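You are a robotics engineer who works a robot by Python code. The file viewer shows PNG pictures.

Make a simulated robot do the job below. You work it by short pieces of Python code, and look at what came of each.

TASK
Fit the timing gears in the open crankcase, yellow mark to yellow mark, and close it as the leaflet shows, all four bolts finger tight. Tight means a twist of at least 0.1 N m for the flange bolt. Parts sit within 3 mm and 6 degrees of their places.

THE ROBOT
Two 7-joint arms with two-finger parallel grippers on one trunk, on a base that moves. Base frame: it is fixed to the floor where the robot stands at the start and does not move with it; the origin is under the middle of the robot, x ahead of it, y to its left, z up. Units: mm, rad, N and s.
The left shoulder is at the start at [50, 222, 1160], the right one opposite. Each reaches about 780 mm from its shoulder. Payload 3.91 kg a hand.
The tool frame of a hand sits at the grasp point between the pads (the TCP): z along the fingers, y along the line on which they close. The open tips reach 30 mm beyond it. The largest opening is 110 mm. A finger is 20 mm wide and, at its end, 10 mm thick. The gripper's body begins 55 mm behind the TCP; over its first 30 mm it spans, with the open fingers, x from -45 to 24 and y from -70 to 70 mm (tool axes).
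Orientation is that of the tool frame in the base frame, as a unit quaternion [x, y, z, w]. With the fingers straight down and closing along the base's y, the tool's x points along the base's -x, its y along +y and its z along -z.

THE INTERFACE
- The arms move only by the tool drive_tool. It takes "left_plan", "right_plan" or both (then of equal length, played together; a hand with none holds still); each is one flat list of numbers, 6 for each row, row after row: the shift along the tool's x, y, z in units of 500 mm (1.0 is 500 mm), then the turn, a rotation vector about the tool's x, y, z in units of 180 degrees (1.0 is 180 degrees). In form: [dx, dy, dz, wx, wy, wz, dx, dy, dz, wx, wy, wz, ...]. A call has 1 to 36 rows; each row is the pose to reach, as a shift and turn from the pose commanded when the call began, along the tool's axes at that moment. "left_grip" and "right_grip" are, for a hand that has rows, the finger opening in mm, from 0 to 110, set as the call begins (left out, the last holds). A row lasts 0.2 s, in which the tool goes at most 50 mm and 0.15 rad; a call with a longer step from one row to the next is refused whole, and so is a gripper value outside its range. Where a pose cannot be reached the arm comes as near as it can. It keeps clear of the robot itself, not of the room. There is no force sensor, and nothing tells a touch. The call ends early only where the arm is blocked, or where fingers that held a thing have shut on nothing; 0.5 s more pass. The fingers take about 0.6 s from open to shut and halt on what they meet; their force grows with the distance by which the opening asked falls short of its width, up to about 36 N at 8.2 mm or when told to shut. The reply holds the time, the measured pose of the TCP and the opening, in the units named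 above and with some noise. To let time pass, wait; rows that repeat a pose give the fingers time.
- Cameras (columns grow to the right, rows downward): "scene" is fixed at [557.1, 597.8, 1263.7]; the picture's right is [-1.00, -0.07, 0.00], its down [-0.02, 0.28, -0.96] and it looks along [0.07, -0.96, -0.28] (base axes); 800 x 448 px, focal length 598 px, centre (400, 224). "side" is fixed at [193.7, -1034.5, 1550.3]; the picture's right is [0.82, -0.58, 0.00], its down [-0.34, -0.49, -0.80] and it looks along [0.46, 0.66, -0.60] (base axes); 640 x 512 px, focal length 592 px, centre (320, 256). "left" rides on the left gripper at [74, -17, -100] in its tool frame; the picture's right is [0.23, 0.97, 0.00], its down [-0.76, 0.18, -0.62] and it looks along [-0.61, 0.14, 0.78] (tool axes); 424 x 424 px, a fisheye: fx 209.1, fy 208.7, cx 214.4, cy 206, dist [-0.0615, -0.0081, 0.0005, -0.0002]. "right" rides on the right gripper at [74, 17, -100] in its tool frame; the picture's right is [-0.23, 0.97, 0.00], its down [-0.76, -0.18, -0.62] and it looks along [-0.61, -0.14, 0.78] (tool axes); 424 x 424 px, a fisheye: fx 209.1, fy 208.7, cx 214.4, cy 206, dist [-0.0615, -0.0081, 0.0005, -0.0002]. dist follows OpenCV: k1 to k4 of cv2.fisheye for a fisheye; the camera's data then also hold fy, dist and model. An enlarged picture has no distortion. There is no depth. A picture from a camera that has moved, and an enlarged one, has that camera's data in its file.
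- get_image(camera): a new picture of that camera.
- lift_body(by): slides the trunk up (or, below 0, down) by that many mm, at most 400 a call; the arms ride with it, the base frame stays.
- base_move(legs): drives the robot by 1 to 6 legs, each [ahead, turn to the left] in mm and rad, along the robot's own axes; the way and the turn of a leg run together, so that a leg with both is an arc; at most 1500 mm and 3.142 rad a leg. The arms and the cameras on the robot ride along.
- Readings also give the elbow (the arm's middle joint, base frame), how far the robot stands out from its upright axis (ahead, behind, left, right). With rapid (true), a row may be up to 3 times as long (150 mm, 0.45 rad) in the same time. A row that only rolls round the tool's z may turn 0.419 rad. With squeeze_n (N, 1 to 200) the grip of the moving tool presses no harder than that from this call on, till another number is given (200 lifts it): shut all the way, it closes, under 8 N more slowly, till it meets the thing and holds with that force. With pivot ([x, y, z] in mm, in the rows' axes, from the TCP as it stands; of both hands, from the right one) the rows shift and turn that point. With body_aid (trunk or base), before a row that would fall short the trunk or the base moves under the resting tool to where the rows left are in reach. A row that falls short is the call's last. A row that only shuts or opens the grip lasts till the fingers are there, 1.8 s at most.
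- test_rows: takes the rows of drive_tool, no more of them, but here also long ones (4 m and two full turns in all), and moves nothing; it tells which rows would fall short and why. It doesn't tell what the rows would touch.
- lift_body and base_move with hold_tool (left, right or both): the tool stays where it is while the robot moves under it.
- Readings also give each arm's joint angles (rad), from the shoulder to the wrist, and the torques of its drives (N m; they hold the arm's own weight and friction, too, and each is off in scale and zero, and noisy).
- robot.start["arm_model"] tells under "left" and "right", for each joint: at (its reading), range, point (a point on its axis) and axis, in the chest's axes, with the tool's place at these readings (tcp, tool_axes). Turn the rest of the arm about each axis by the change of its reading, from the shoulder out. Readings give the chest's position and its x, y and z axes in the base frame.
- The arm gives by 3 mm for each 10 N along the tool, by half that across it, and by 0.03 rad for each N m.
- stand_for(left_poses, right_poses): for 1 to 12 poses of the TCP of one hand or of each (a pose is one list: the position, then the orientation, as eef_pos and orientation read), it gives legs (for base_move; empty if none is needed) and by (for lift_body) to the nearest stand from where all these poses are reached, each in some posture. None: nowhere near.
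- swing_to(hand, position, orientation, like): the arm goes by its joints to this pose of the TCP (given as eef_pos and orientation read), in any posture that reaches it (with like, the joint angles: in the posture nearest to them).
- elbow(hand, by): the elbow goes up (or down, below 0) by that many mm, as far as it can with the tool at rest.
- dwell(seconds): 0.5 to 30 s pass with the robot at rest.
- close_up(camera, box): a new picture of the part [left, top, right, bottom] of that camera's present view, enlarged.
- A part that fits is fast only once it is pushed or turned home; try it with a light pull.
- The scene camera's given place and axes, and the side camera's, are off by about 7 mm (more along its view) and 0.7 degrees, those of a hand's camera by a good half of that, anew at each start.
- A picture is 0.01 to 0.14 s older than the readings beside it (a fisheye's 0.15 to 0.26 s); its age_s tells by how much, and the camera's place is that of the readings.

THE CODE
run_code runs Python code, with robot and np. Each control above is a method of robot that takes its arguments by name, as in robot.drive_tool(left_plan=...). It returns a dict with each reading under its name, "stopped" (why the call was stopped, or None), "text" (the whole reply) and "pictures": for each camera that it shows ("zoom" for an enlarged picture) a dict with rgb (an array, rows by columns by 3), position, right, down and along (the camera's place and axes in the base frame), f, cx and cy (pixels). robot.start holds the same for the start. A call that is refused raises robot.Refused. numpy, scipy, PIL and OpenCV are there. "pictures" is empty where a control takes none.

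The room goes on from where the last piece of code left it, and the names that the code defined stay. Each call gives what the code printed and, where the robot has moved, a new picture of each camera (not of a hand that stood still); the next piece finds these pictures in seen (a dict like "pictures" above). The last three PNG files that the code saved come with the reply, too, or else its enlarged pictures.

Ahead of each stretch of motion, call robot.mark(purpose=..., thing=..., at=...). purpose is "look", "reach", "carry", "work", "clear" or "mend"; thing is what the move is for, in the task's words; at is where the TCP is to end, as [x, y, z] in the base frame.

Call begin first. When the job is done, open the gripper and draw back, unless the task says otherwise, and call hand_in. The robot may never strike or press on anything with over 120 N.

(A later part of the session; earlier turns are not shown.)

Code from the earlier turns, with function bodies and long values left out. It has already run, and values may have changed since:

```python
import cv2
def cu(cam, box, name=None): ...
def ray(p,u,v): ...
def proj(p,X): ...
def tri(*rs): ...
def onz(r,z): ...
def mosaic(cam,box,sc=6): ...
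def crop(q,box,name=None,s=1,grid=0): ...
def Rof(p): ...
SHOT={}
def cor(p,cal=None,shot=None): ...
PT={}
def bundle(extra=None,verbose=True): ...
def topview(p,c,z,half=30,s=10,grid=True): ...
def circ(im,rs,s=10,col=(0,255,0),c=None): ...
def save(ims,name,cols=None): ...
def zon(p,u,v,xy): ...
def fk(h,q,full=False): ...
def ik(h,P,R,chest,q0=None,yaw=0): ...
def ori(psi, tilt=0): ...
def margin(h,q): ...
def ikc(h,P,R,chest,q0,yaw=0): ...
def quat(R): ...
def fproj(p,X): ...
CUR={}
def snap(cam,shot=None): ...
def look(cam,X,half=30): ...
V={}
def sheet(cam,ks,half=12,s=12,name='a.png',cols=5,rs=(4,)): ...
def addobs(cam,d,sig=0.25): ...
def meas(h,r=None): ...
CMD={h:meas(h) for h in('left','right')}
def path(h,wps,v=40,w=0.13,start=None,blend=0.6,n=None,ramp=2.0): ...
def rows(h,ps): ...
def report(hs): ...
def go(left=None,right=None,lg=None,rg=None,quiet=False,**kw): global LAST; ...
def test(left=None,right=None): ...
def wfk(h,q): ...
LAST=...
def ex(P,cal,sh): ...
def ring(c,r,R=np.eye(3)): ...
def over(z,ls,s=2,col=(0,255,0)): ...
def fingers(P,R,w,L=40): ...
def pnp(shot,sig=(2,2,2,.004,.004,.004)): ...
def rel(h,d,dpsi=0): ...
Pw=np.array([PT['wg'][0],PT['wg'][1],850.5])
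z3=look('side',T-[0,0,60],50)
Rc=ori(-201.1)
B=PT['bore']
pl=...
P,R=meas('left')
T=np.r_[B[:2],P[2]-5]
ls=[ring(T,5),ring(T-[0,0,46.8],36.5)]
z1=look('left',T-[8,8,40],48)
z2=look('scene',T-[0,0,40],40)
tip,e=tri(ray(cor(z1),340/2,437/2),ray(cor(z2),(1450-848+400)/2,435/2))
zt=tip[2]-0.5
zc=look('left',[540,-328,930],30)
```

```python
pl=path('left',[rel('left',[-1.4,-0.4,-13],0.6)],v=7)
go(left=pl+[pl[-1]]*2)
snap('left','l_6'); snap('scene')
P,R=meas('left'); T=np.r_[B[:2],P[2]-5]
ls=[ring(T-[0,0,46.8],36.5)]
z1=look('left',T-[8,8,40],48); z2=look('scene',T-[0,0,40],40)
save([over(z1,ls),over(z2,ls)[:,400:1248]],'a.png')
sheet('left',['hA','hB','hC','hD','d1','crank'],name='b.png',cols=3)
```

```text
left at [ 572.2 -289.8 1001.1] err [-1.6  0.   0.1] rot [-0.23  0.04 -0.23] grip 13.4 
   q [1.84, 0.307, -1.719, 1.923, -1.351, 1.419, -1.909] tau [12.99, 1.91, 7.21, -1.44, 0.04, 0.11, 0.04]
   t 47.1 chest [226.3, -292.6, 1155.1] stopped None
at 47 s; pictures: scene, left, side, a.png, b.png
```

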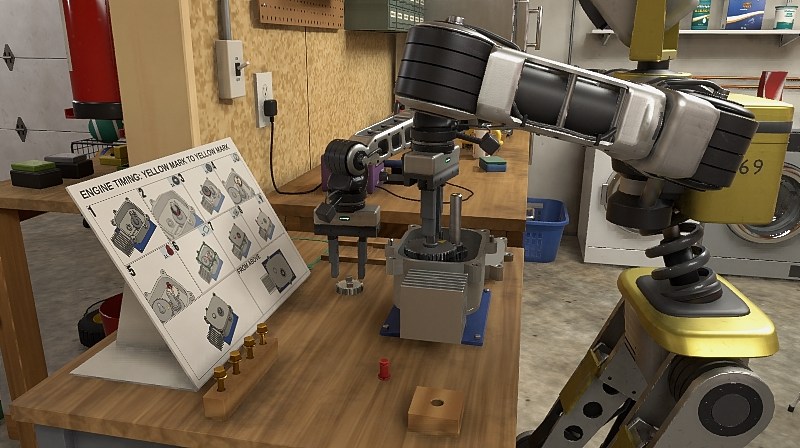

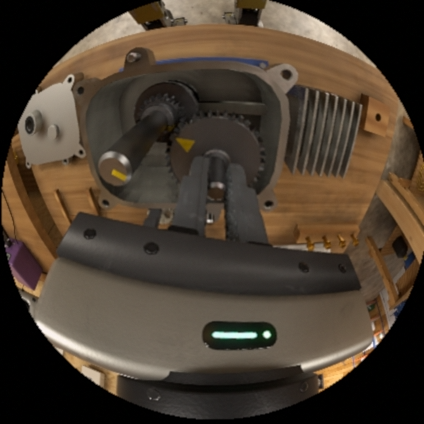

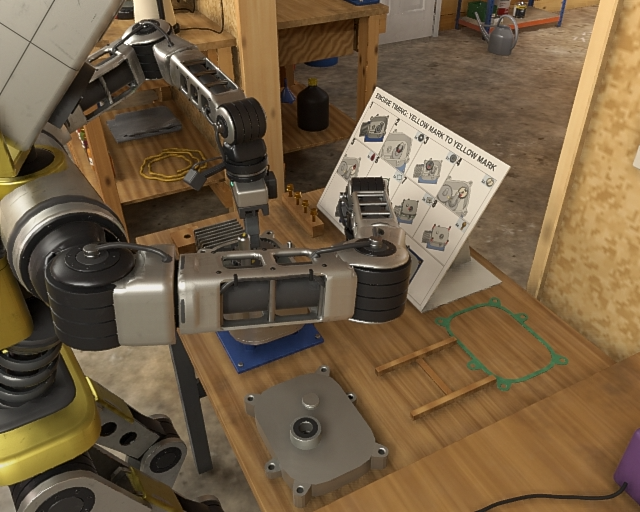

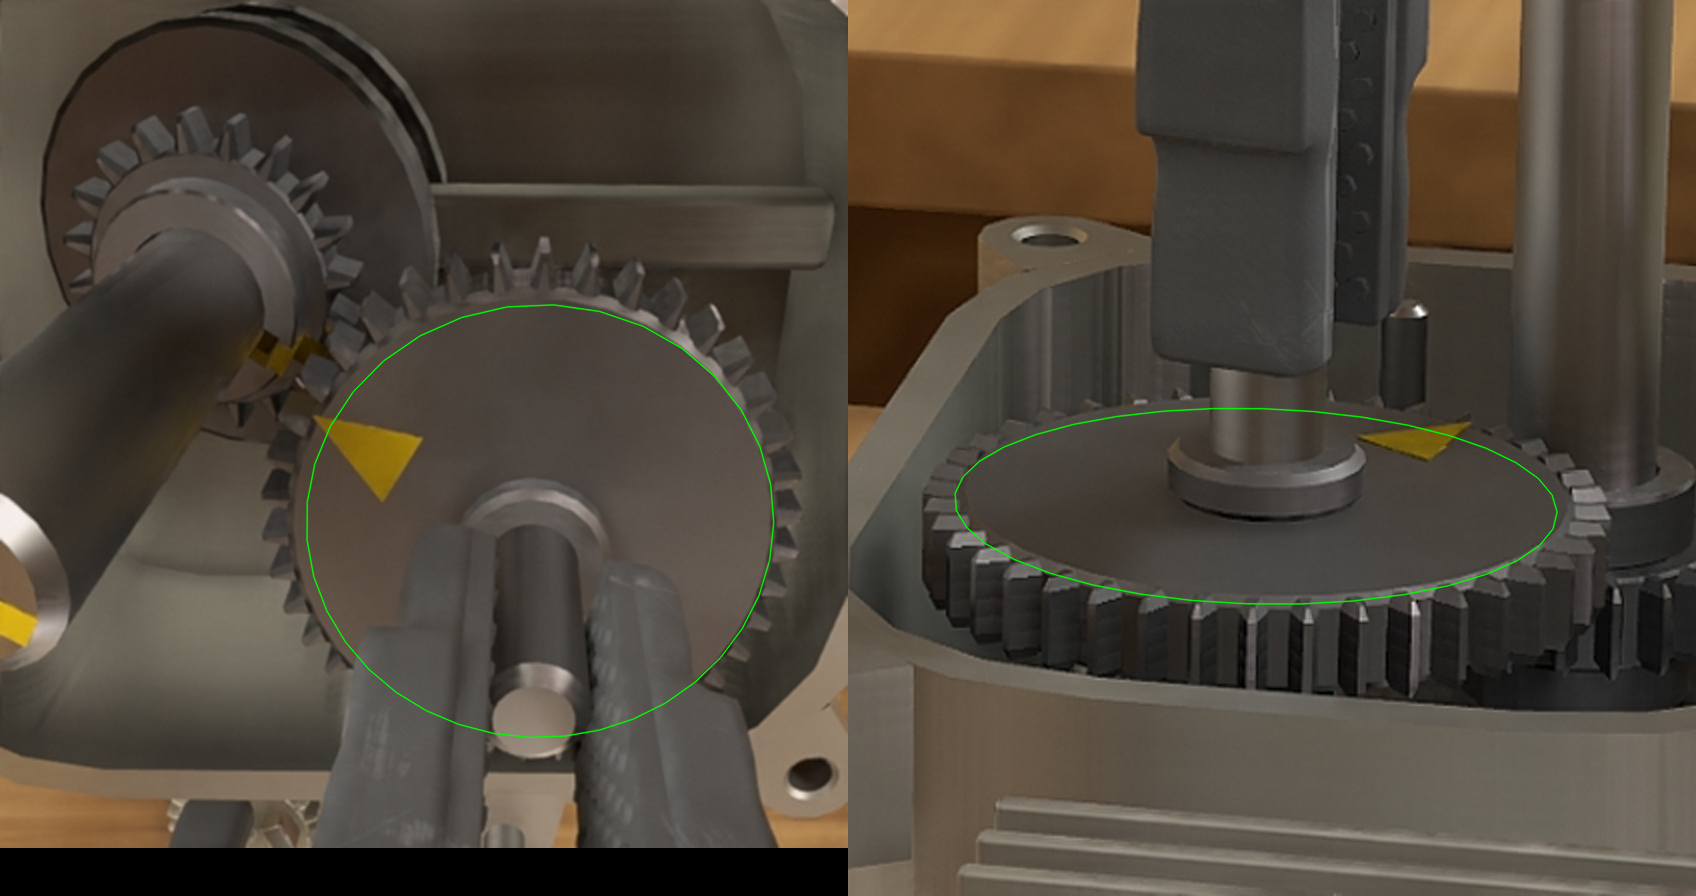

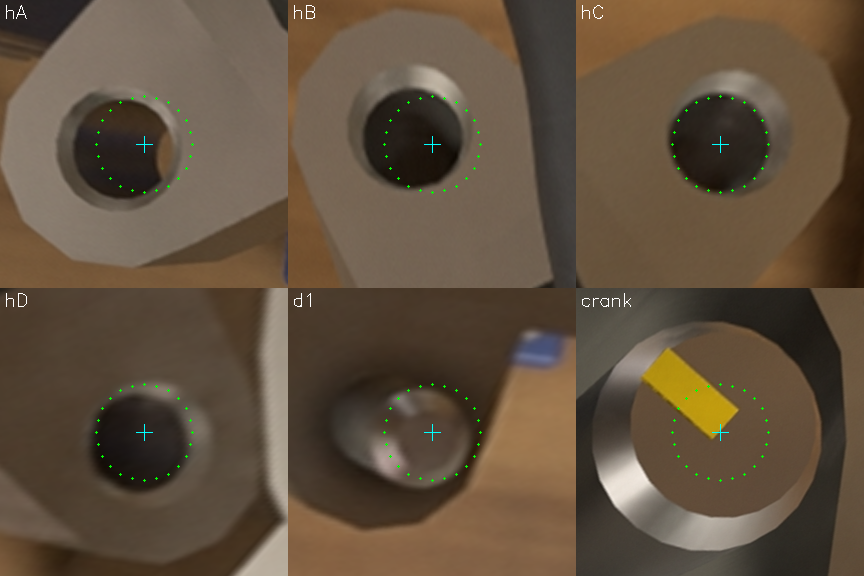

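```python
addobs('left',dict(hA=(118,148),hB=(410,128),hC=(730,134),hD=(149,439),d1=(432,438),crank=(725,424)))
pnp('l_6')
tip,e=tri(ray(cor(z1),312/2,414/2),ray(cor(z2),(1474-848+400)/2,421/2)); print('tip',tip,e)
zt=tip[2]-0.4
print('top',onz(ray(cor(z1),534/2,721/2),zt+46.6),B)
save([circ(topview(z1,B,zt,45,10),[36.5,12]),circ(topview(z2,B,zt,45,10),[36.5])],'a.png')
```

```text
l_6 shift [ 0.33 -1.06 -2.28] rot [-0.04 -0.03 -0.01] res 1.2
tip [ 548.798 -319.88   950.528] [0.0, 0.0]
top [ 573.236 -291.129  996.728] [ 575.16  -289.434  883.708]
at 47 s; pictures: a.png
```

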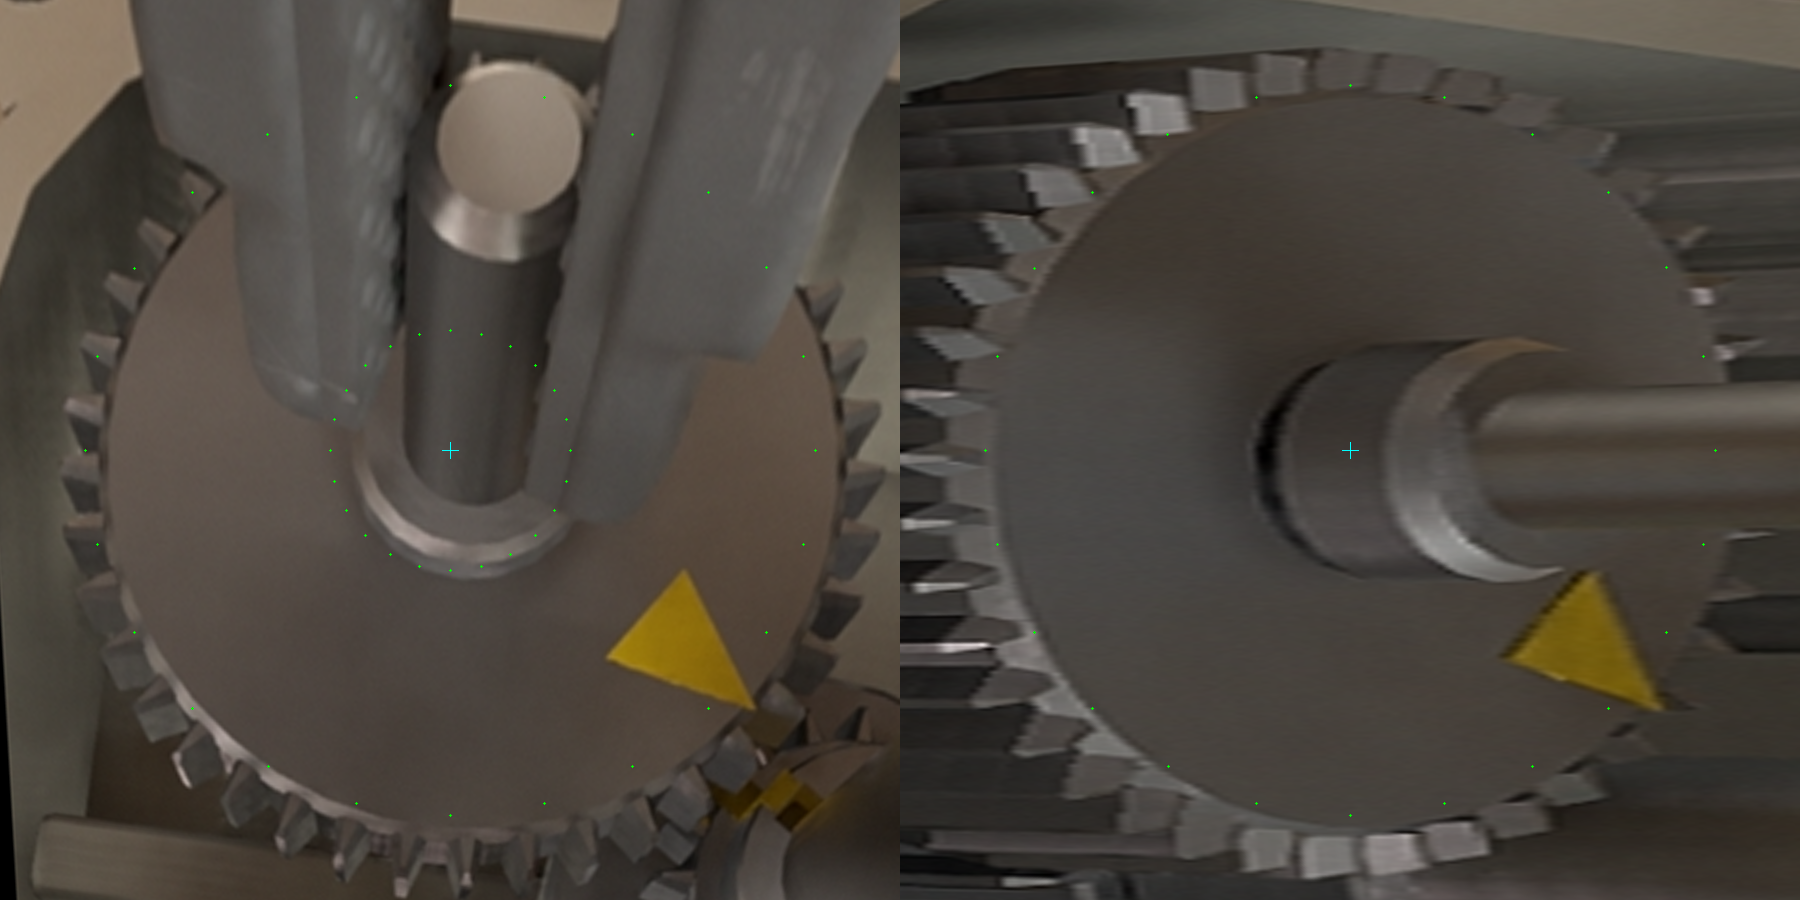

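```python
robot.mark(purpose='carry',thing='camshaft timing gear',at=[574.3,-288.4,980.5])
go(left=path('left',[rel('left',[0.5,1.4,-2.5]),rel('left',[0.5,1.4,-14])],v=4,blend=0.3))
e=meas('left')[0]-CMD['left'][0]
if e[2]<1.8:
    pl=path('left',[rel('left',[0,0,-7])],v=4); go(left=pl+[pl[-1]])
snap('left','l_7'); snap('scene')
T=np.r_[B[:2],930.]
ls=[ring(T,36.5)]
z1=look('left',T-[20,22,0],30); z2=look('scene',T+[0,0,8],40)
save([over(z1,[]),over(z2,ls)[:,400:1248]],'a.png')
```

```text
left at [ 574.4 -290.1  987.4] err [ 0.1 -1.7  0.4] rot [-0.09  0.13 -0.23] grip 13.4 
   q [1.815, 0.307, -1.742, 1.927, -1.382, 1.401, -1.906] tau [12.82, 1.68, 7.63, -1.43, -0.02, -0.19, 0.07]
   t 48.6 chest [226.2, -292.5, 1155.1] stopped None
left at [ 573.1 -288.2  983.1] err [-1.2  0.2  3.1] rot [-0.21  0.15 -0.12] grip 13.4 
   q [1.805, 0.309, -1.749, 1.929, -1.395, 1.393, -1.904] tau [11.61, 0.53, 5.9, -1.4, -0.08, -0.06, 0.03]
   t 49.7 chest [225.9, -292.6, 1155.2] stopped None
at 50 s; pictures: scene, left, side, a.png
```

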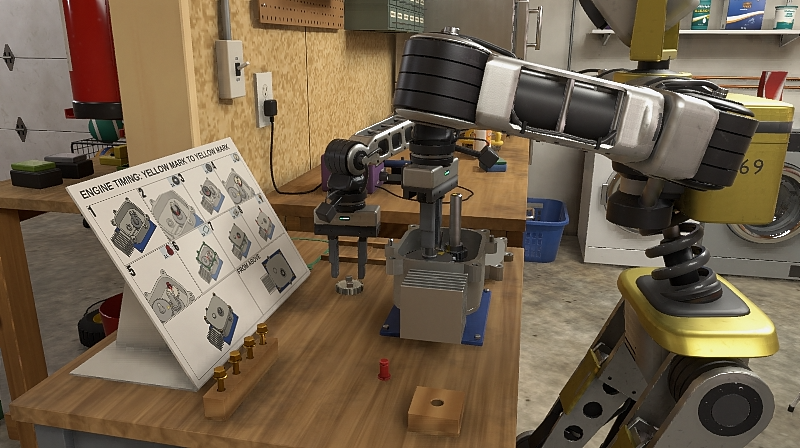

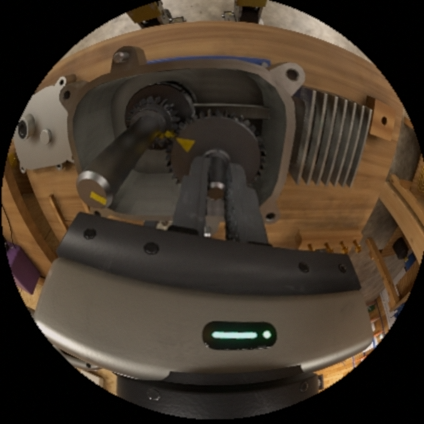

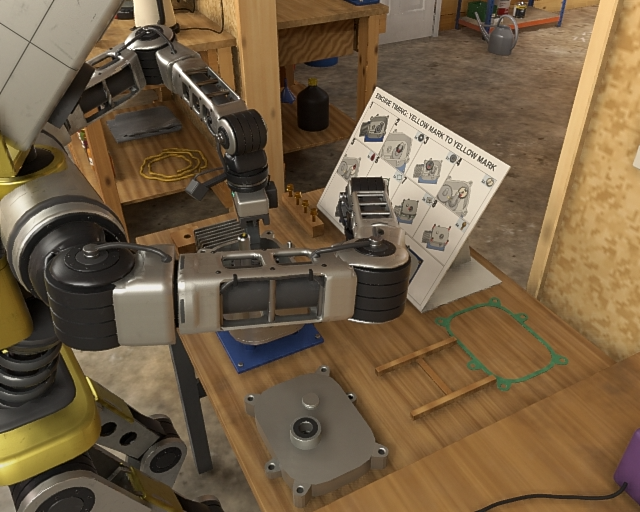

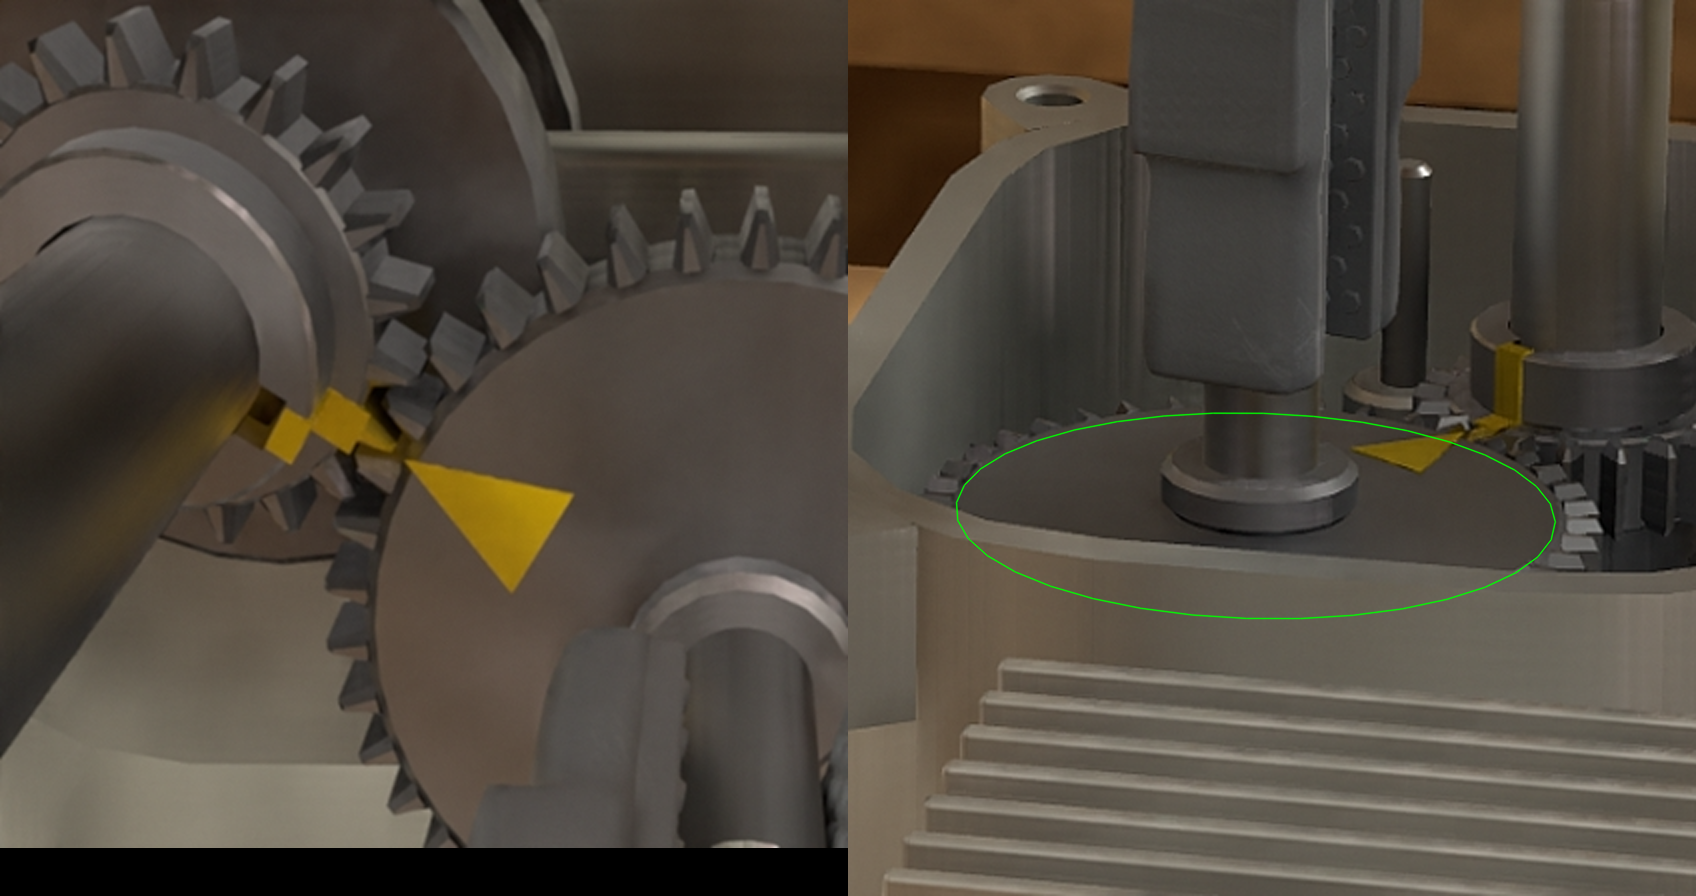

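```python
robot.mark(purpose='clear',thing='camshaft timing gear',at=[635,-114,1060])
go(left=[CMD['left']],lg=28,quiet=True)
pl=path('left',[rel('left',[0,0,50]),([600,-240,1065],ori(-180)),([635,-114,1060],ori(-130))],v=32)
pr=path('right',[Pw+[0,-1.2,17]],n=len(pl)-3)
go(left=pl,right=pr,rg=62)
snap('right','r_12'); snap('scene'); snap('side')
P,R=meas('right'); W=PT['wg']; ls=fingers(P,R,LAST['right_gripper_width']+2)+[ring(W,3.3),ring(W-[0,0,1.5],25.7)]
z1=look('right',W+[0,0,3],38); z2=look('scene',W,40); z3=look('scene',[560,-310,945],40)
save([over(z1,ls),over(z2,ls)[:,400:1248]],'a.png'); save([over(z3,[ring([B[0],B[1],976.6],5)])],'b.png')
```

```text
left at [ 634.9 -114.6 1061.5] err [-0.1 -0.6  1.5] rot [-0.26  0.01 -0.1 ] grip 28.0 
   q [2.023, 0.815, -1.806, 1.908, -1.246, 1.56, -1.201] tau [10.75, -1.73, 5.64, -1.64, 0.0, 0.01, 0.01]
right at [ 722.8 -409.4  869.6] err [-0.6  0.5  2.1] rot [-0.   -0.16  0.01] grip 62.4 
   q [1.445, 0.447, -1.705, 1.41, -1.658, 1.365, -0.559] tau [15.71, 0.18, 4.88, 0.71, 0.01, -0.08, -0.04]
   t 53.5 chest [226.4, -293.0, 1156.6] stopped None
at 53 s; pictures: scene, right, left, side, a.png, b.png
```

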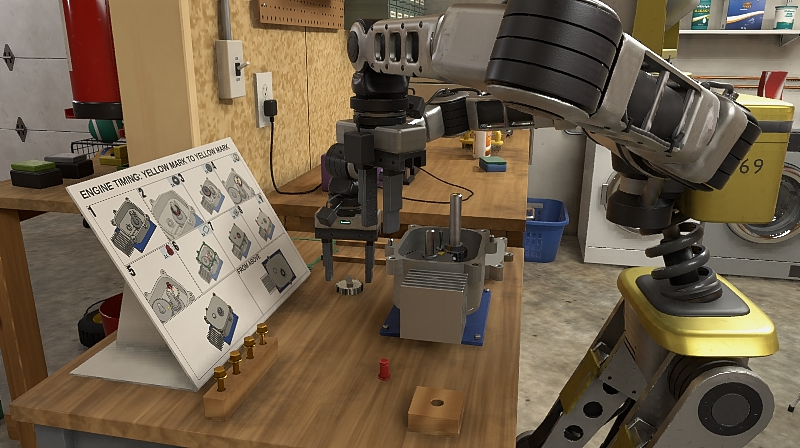

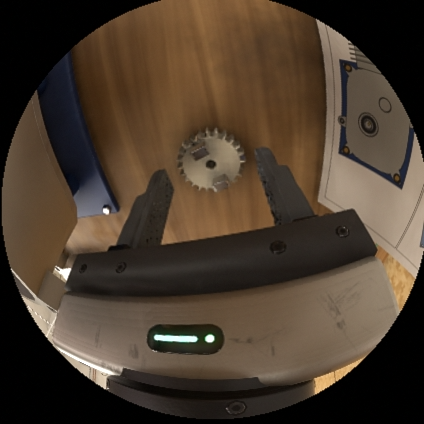

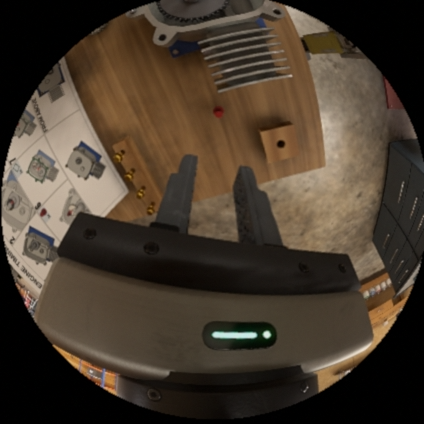

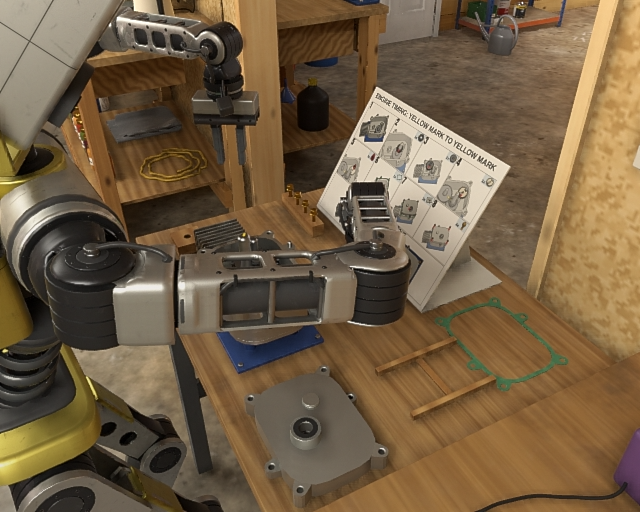

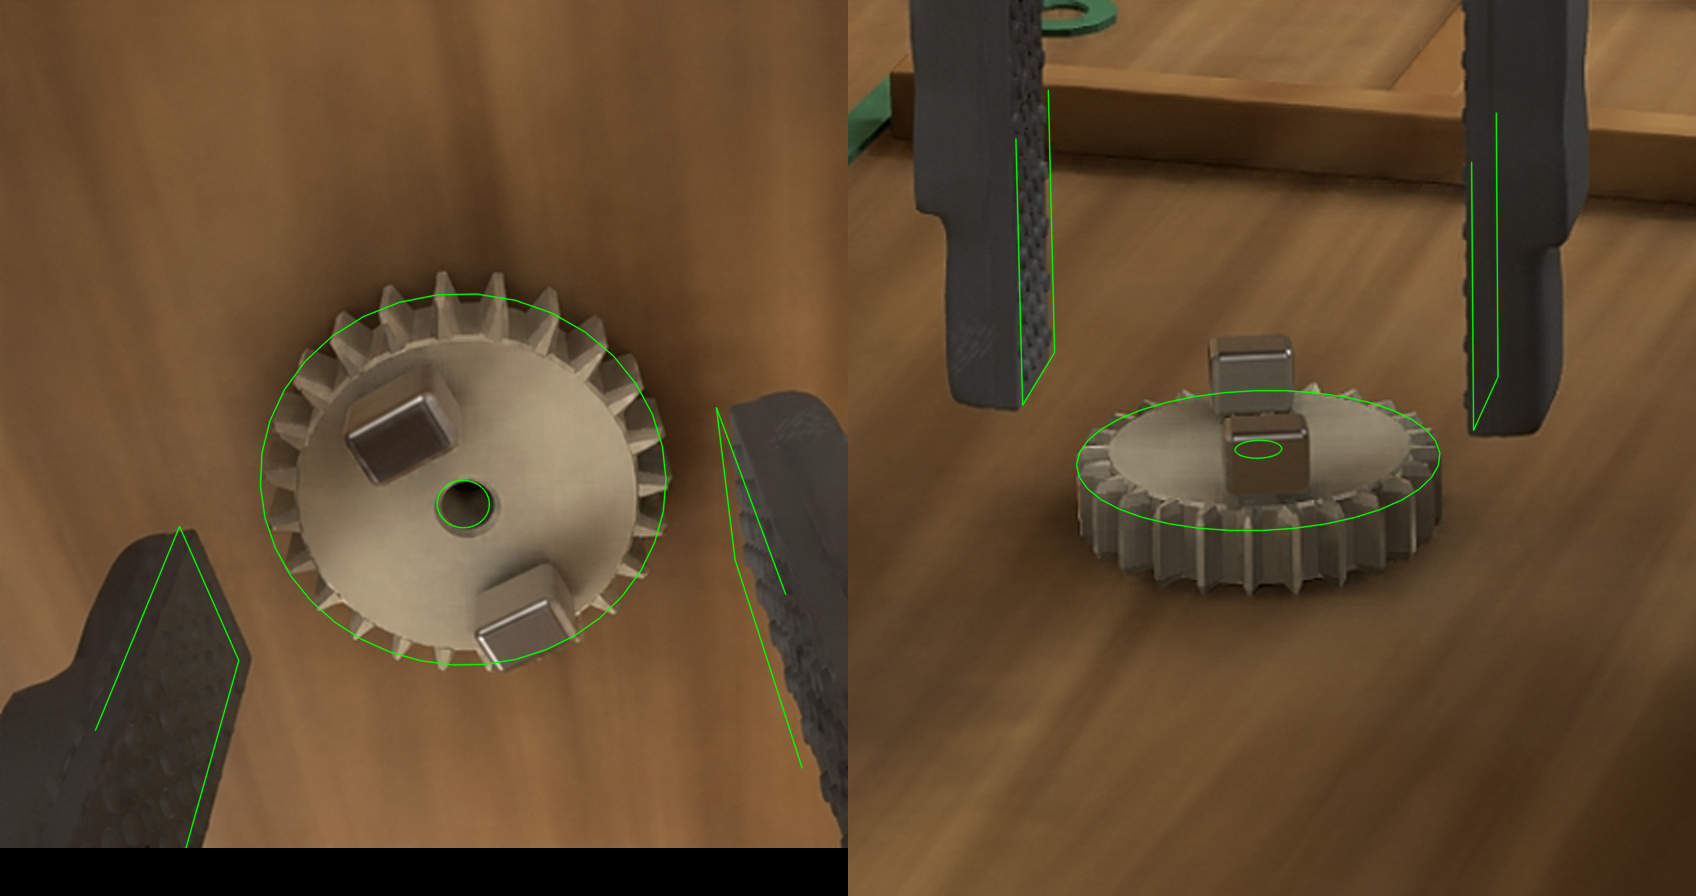

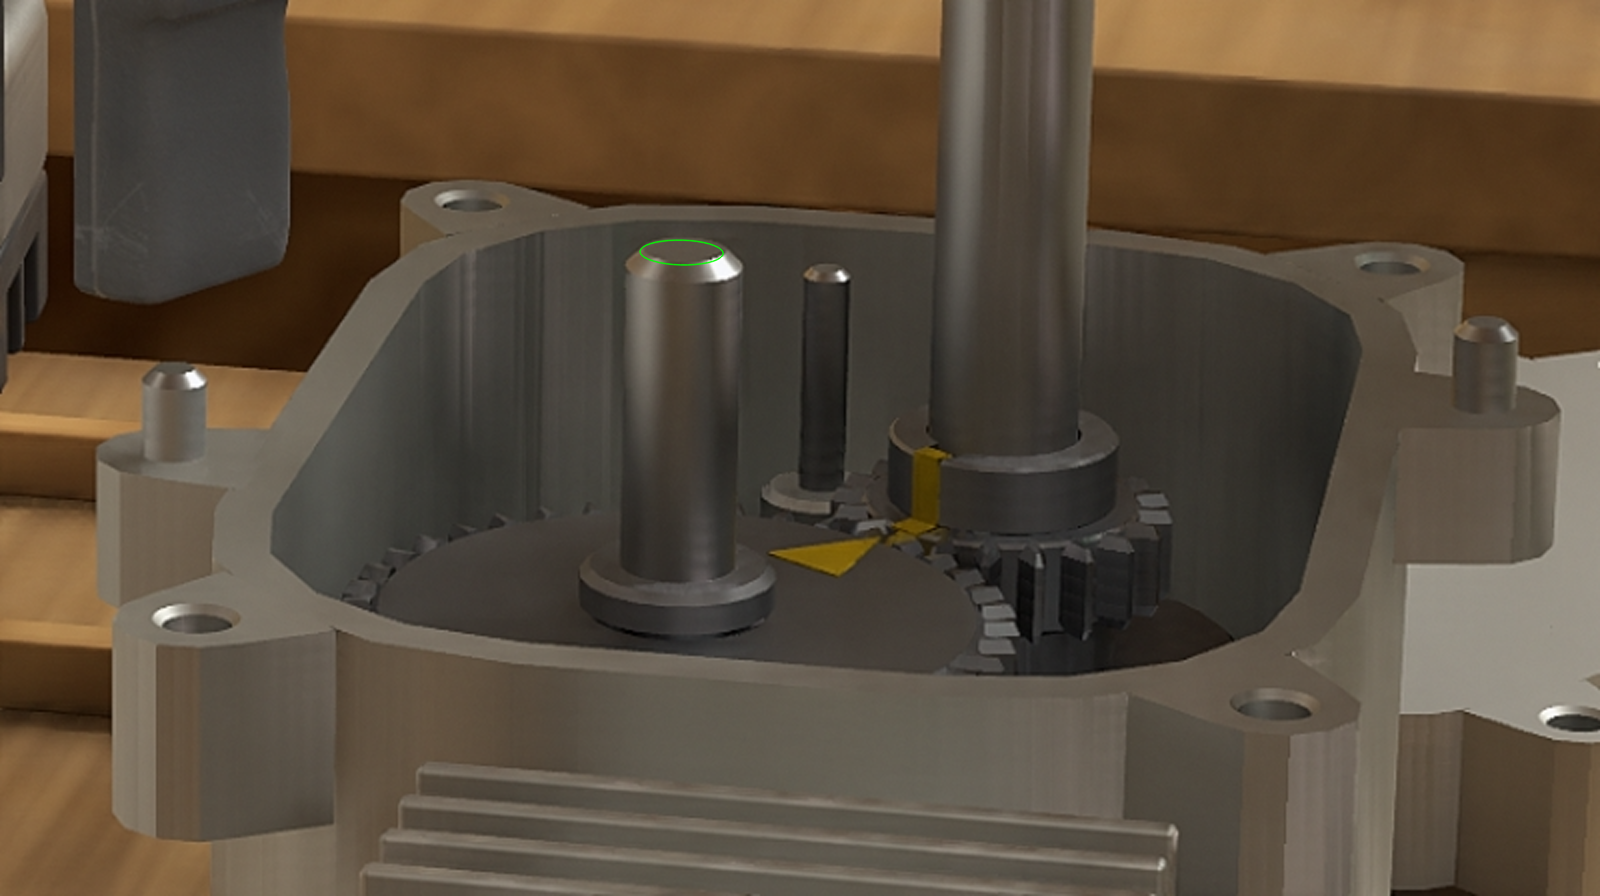

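```python
robot.mark(purpose='reach',thing='white governor gear',at=[723.4,-409.9,850])
go(right=path('right',[rel('right',[0,0,-18])],v=10))
go(right=[CMD['right']],rg=0,squeeze_n=25)
Rw2=ori(107.5); PN=PT['pin']
robot.mark(purpose='carry',thing='white governor gear',at=[PN[0],PN[1],952])
pr=path('right',[rel('right',[-6,0,135]),([640,-395,1008],ori(98)),([PN[0]+1.5,PN[1]-1,1003],Rw2),([PN[0]+1.5,PN[1]-1,986],Rw2)],v=28,blend=0.5)
go(right=pr+[pr[-1]]*2)
snap('right','r_13'); snap('scene'); snap('side')
P,R=meas('right'); T=np.r_[PN[:2],P[2]-21]; ls=[ring(T,3.3),ring(T-[0,0,1.5],25.7)]
z1=look('right',T+[0,0,0],34); z2=look('scene',T-[0,0,10],30)
save([over(z1,ls),over(z2,ls)[:,400:1248]],'a.png')
sheet('right',['hA','hB','hC','hD','d1','d2','crank','pin'],name='b.png',cols=4)
```

```text
right at [ 724.3 -408.9  849.7] err [0.9 1.  0.2] rot [-0.   -0.16  0.01] grip 62.5 
   q [1.412, 0.431, -1.717, 1.379, -1.677, 1.333, -0.567] tau [15.39, 0.76, 4.64, 0.98, -0.01, -0.04, 0.0]
   t 54.6 chest [226.3, -293.0, 1156.6] stopped None
right at [ 724.  -409.1  849.7] err [0.6 0.8 0.2] rot [-0.   -0.16  0.01] grip 50.0 
   q [1.412, 0.433, -1.717, 1.381, -1.677, 1.333, -0.567] tau [15.51, 0.09, 4.82, 0.79, -0.06, -0.1, -0.06]
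   t 55.4 chest [226.3, -293.0, 1156.6] stopped None
right at [ 558.7 -370.8  986.4] err [-0.7  3.5  0.4] rot [ 0.02 -0.16 -0.09] grip 50.0 
   q [1.634, 0.553, -1.559, 2.121, -1.503, 1.583, -0.319] tau [12.17, 0.53, 4.77, -0.07, 0.03, -0.05, -0.03]
   t 58.7 chest [226.4, -293.0, 1156.6] stopped None
at 59 s; pictures: scene, right, side, a.png, b.png
```

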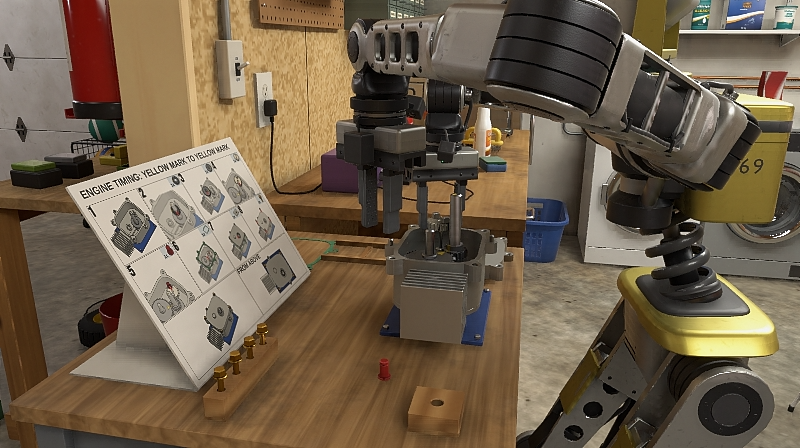

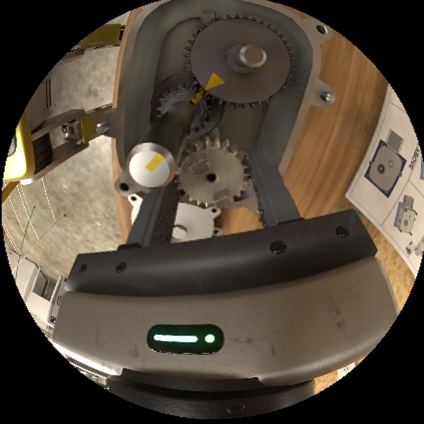

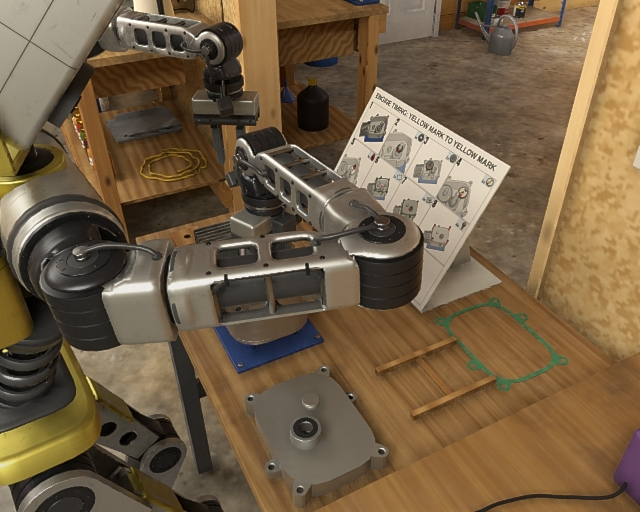

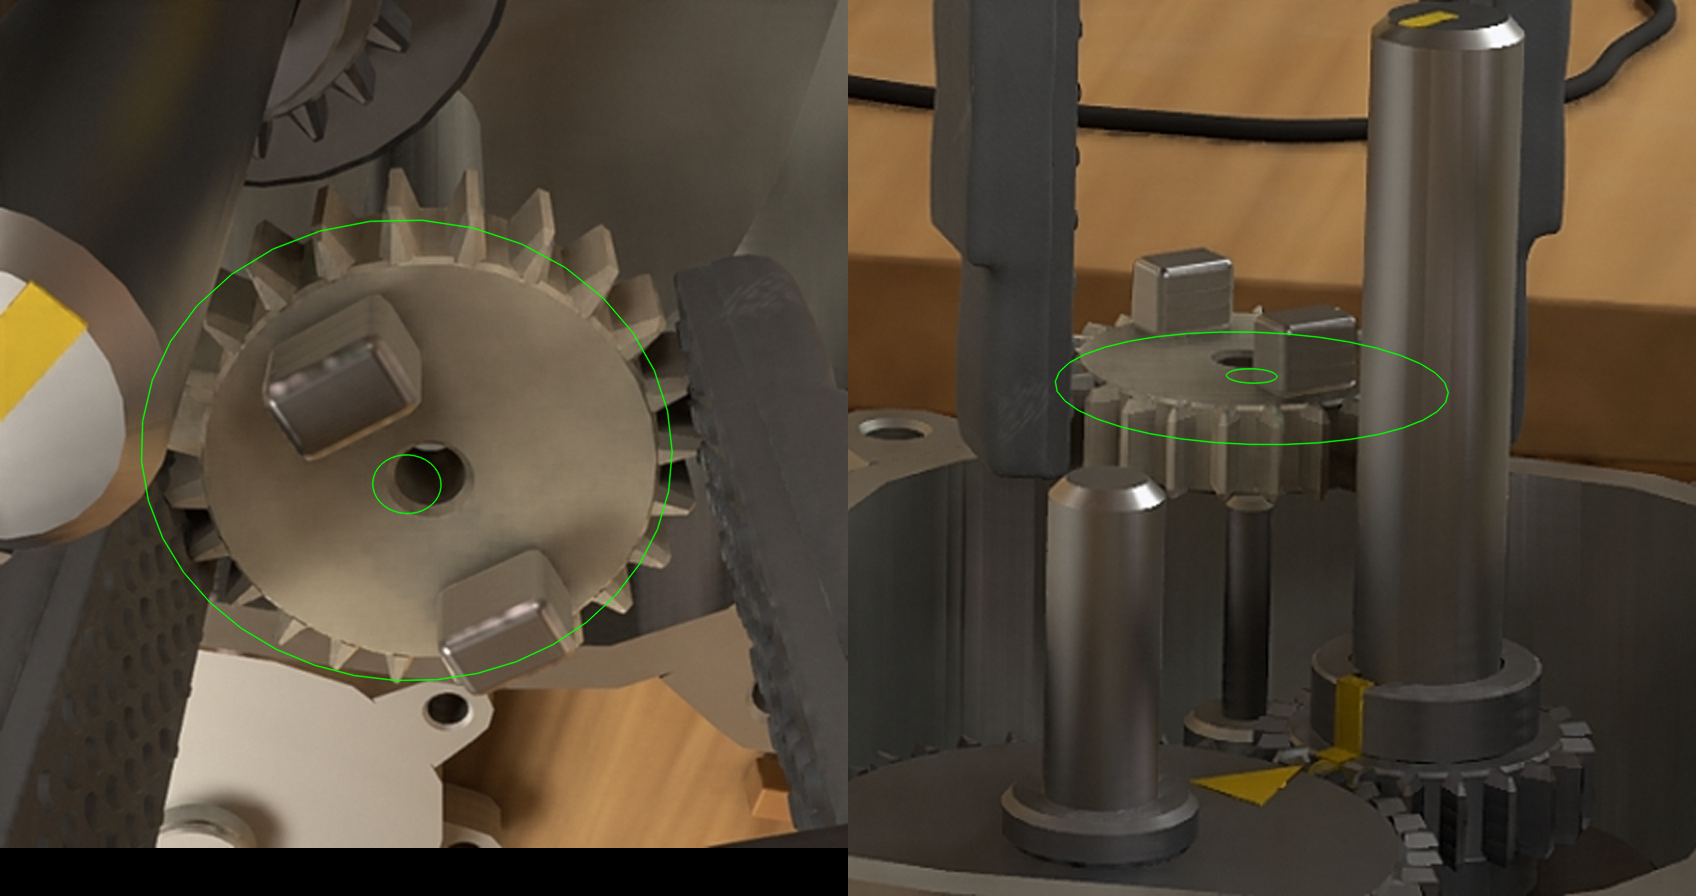

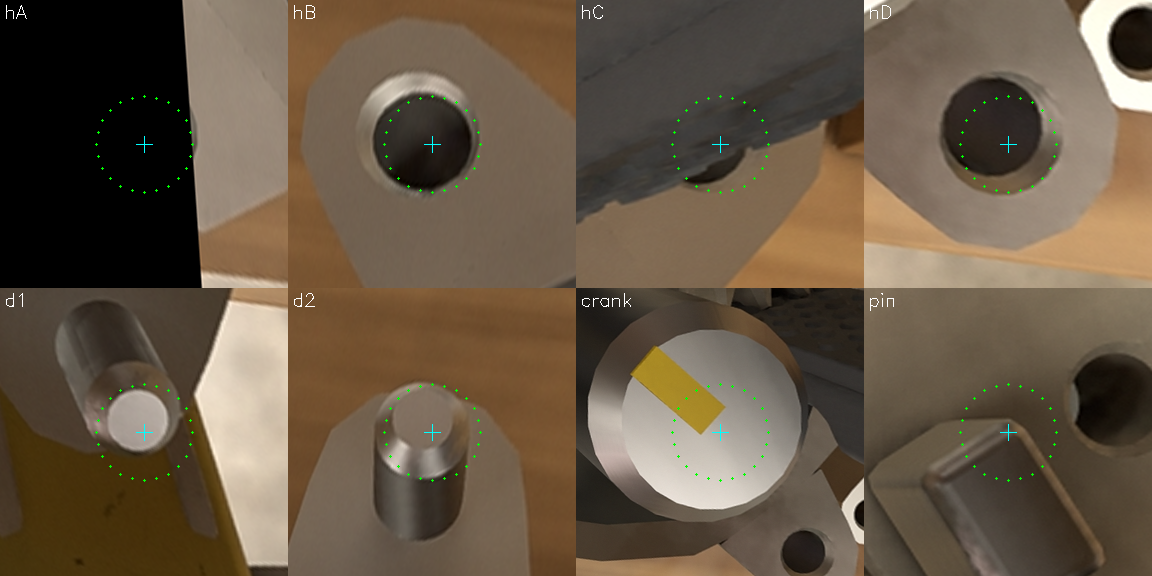

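```python
addobs('right',dict(hB=(418,133),hD=(1002,133),d1=(138,420),d2=(422,418),crank=(712,420)))
pnp('r_13')
c_,e=tri(ray(cor(z1),431/2,479/2),ray(cor(z2),(1242-848+400)/2,359/2)); print('centre',c_,e,PN,c_-PN)
zc=look('right',[545,-345,930],24)
save([circ(topview(z1,PN,c_[2],30,14),[3.3,21.5],14),circ(topview(zc,PT['crank'],929.5,30,14),[21.7,17.3],14)],'a.png')
save([circ(topview(z1,c_,c_[2]-1.3,30,14),[25.7],14),circ(topview(z2,PN,c_[2],30,14),[21.5],14)],'b.png')
```

```text
r_13 shift [-0.96 -0.76 -0.26] rot [-0.01  0.01 -0.09] res 0.5
centre [ 559.129 -371.452  968.226] [0.1, 0.1] [ 557.913 -373.316  948.585] [ 1.216  1.865 19.641]
at 59 s; pictures: a.png, b.png
```

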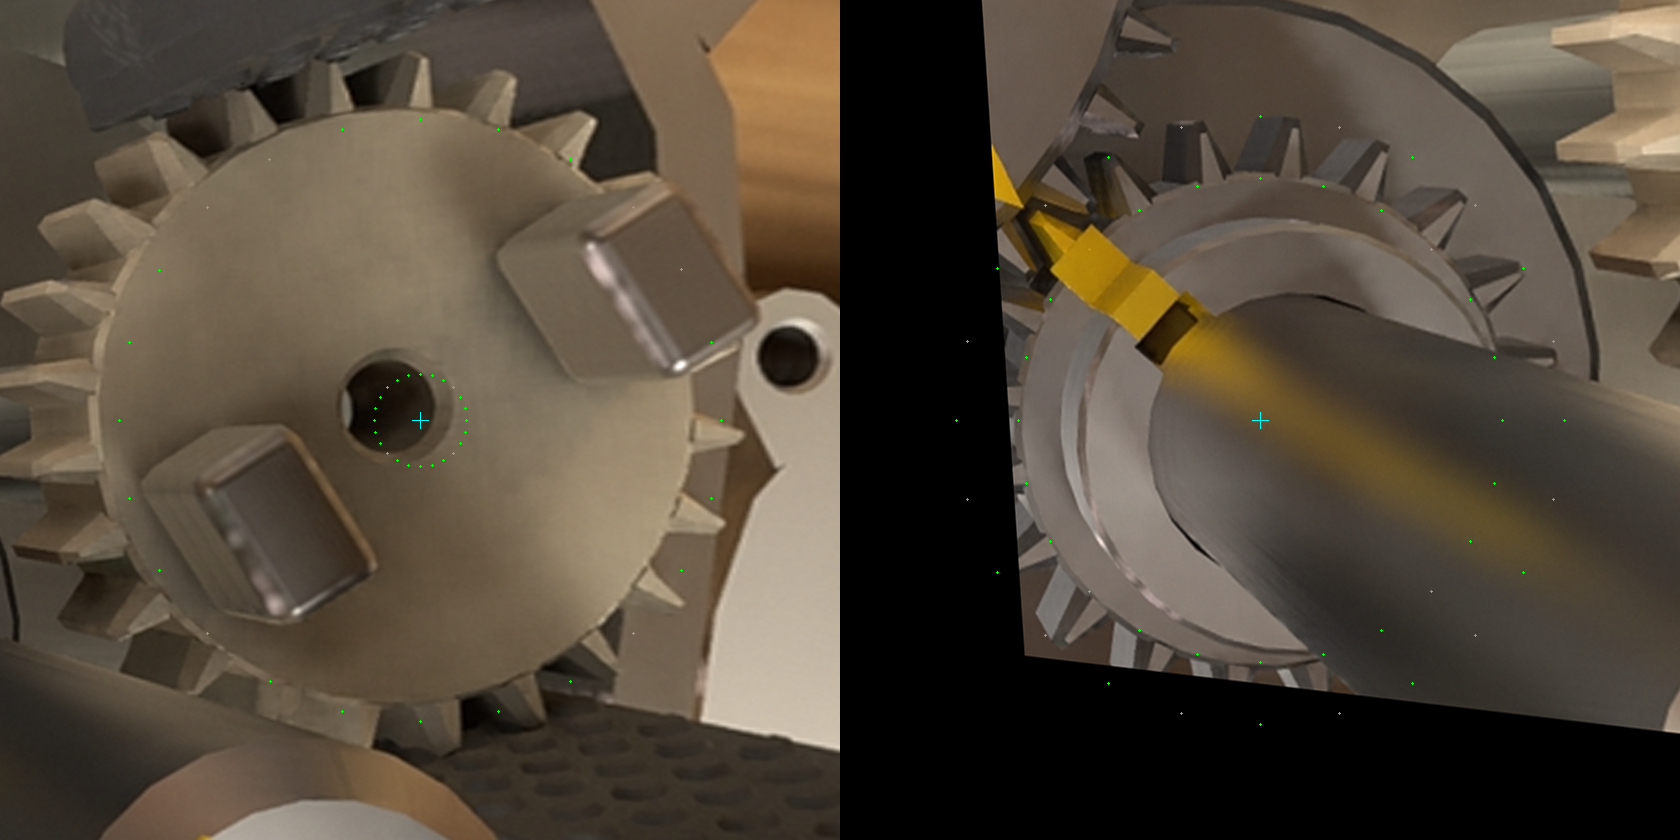

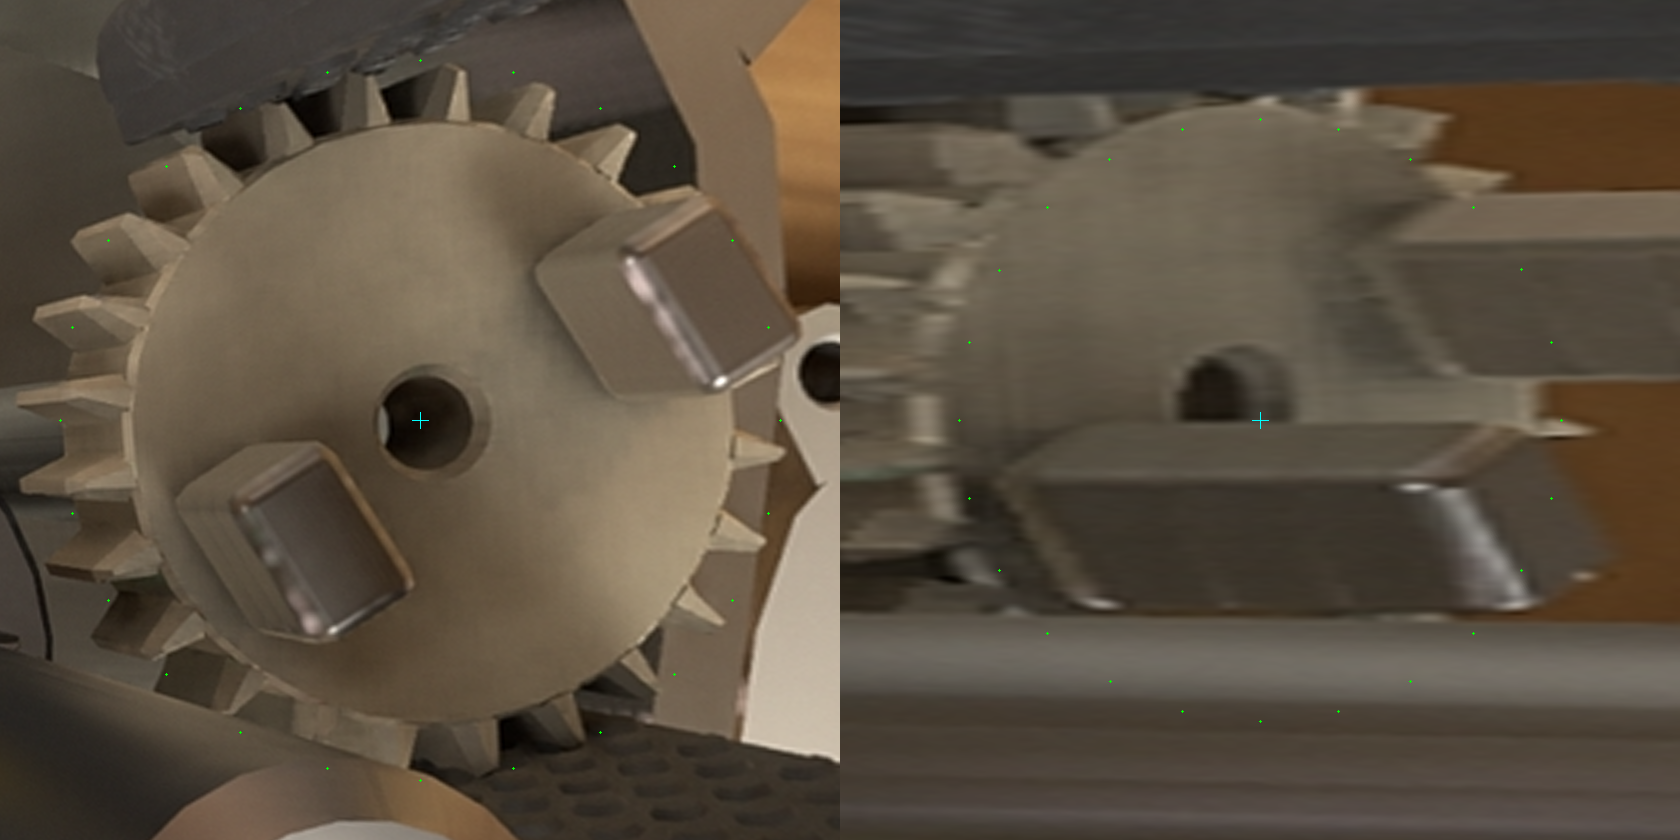

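```python
REF={}
def setref(cam,ks,r=6.5):
    for k in ks: REF[cam,k]=cv2.cvtColor(topview(V[cam,k][0],PT[k],PT[k][2],r,12,False),cv2.COLOR_RGB2GRAY)
def auto(cam,shot,ks,prev=None):
    snap(cam,shot)
    if prev: SHOT[shot]=SHOT[prev].copy()
    d={}
    for k in ks:
        z=look(cam,PT[k],12); V[cam,k]=(z,PT[k].copy(),12,12,cor(z))
        g=cv2.cvtColor(topview(z,PT[k],PT[k][2],12,12,False),cv2.COLOR_RGB2GRAY); t=REF[cam,k]
        _,sc,_,loc=cv2.minMaxLoc(cv2.matchTemplate(g,t,cv2.TM_CCOEFF_NORMED))
        if sc>0.75: d[k]=(loc[0]+t.shape[0]/2,loc[1]+t.shape[0]/2)
        print(k,round(sc,2),end='; ')
    addobs(cam,d); pnp(shot)
def incam(z,X): q=cor(z); return np.stack([q['right'],q['down'],q['along']])@(np.array(X)-q['position'])
def fromcam(z,x): q=cor(z); return q['position']+np.stack([q['right'],q['down'],q['along']],1)@x
ks=['hB','hD','d1','d2','crank']; setref('right',ks); held=incam(z1,c_)
pr=path('right',[rel('right',[-1.1,-1.1,-4.5],-1.2)],v=4); go(right=pr+[pr[-1]]*2)
auto('right','r_14',ks,'r_13'); print('offset',fromcam(CUR['right'],held)-PN)
snap('scene'); z2=look('scene',PN,30); save([over(z2,[ring(np.r_[PN[:2],fromcam(CUR['right'],held)[2]],4)])[:,400:1248]],'a.png')
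```

```text
right at [ 558.2 -374.5  982. ] err [-0.1  0.9  0.5] rot [0.   0.   0.12] grip 50.0 
   q [1.623, 0.564, -1.567, 2.129, -1.518, 1.576, -0.305] tau [12.5, -0.03, 4.88, -0.06, 0.02, -0.03, -0.06]
   t 59.8 chest [226.4, -293.0, 1156.6] stopped None
hB 0.99; hD 0.99; d1 0.8; d2 0.96; crank 0.95; r_14 shift [1.17 0.32 0.04] rot [ 0.03 -0.03 -0.09] res 0.3
offset [ 0.944 -0.49  14.621]
at 60 s; pictures: scene, right, side, a.png
```

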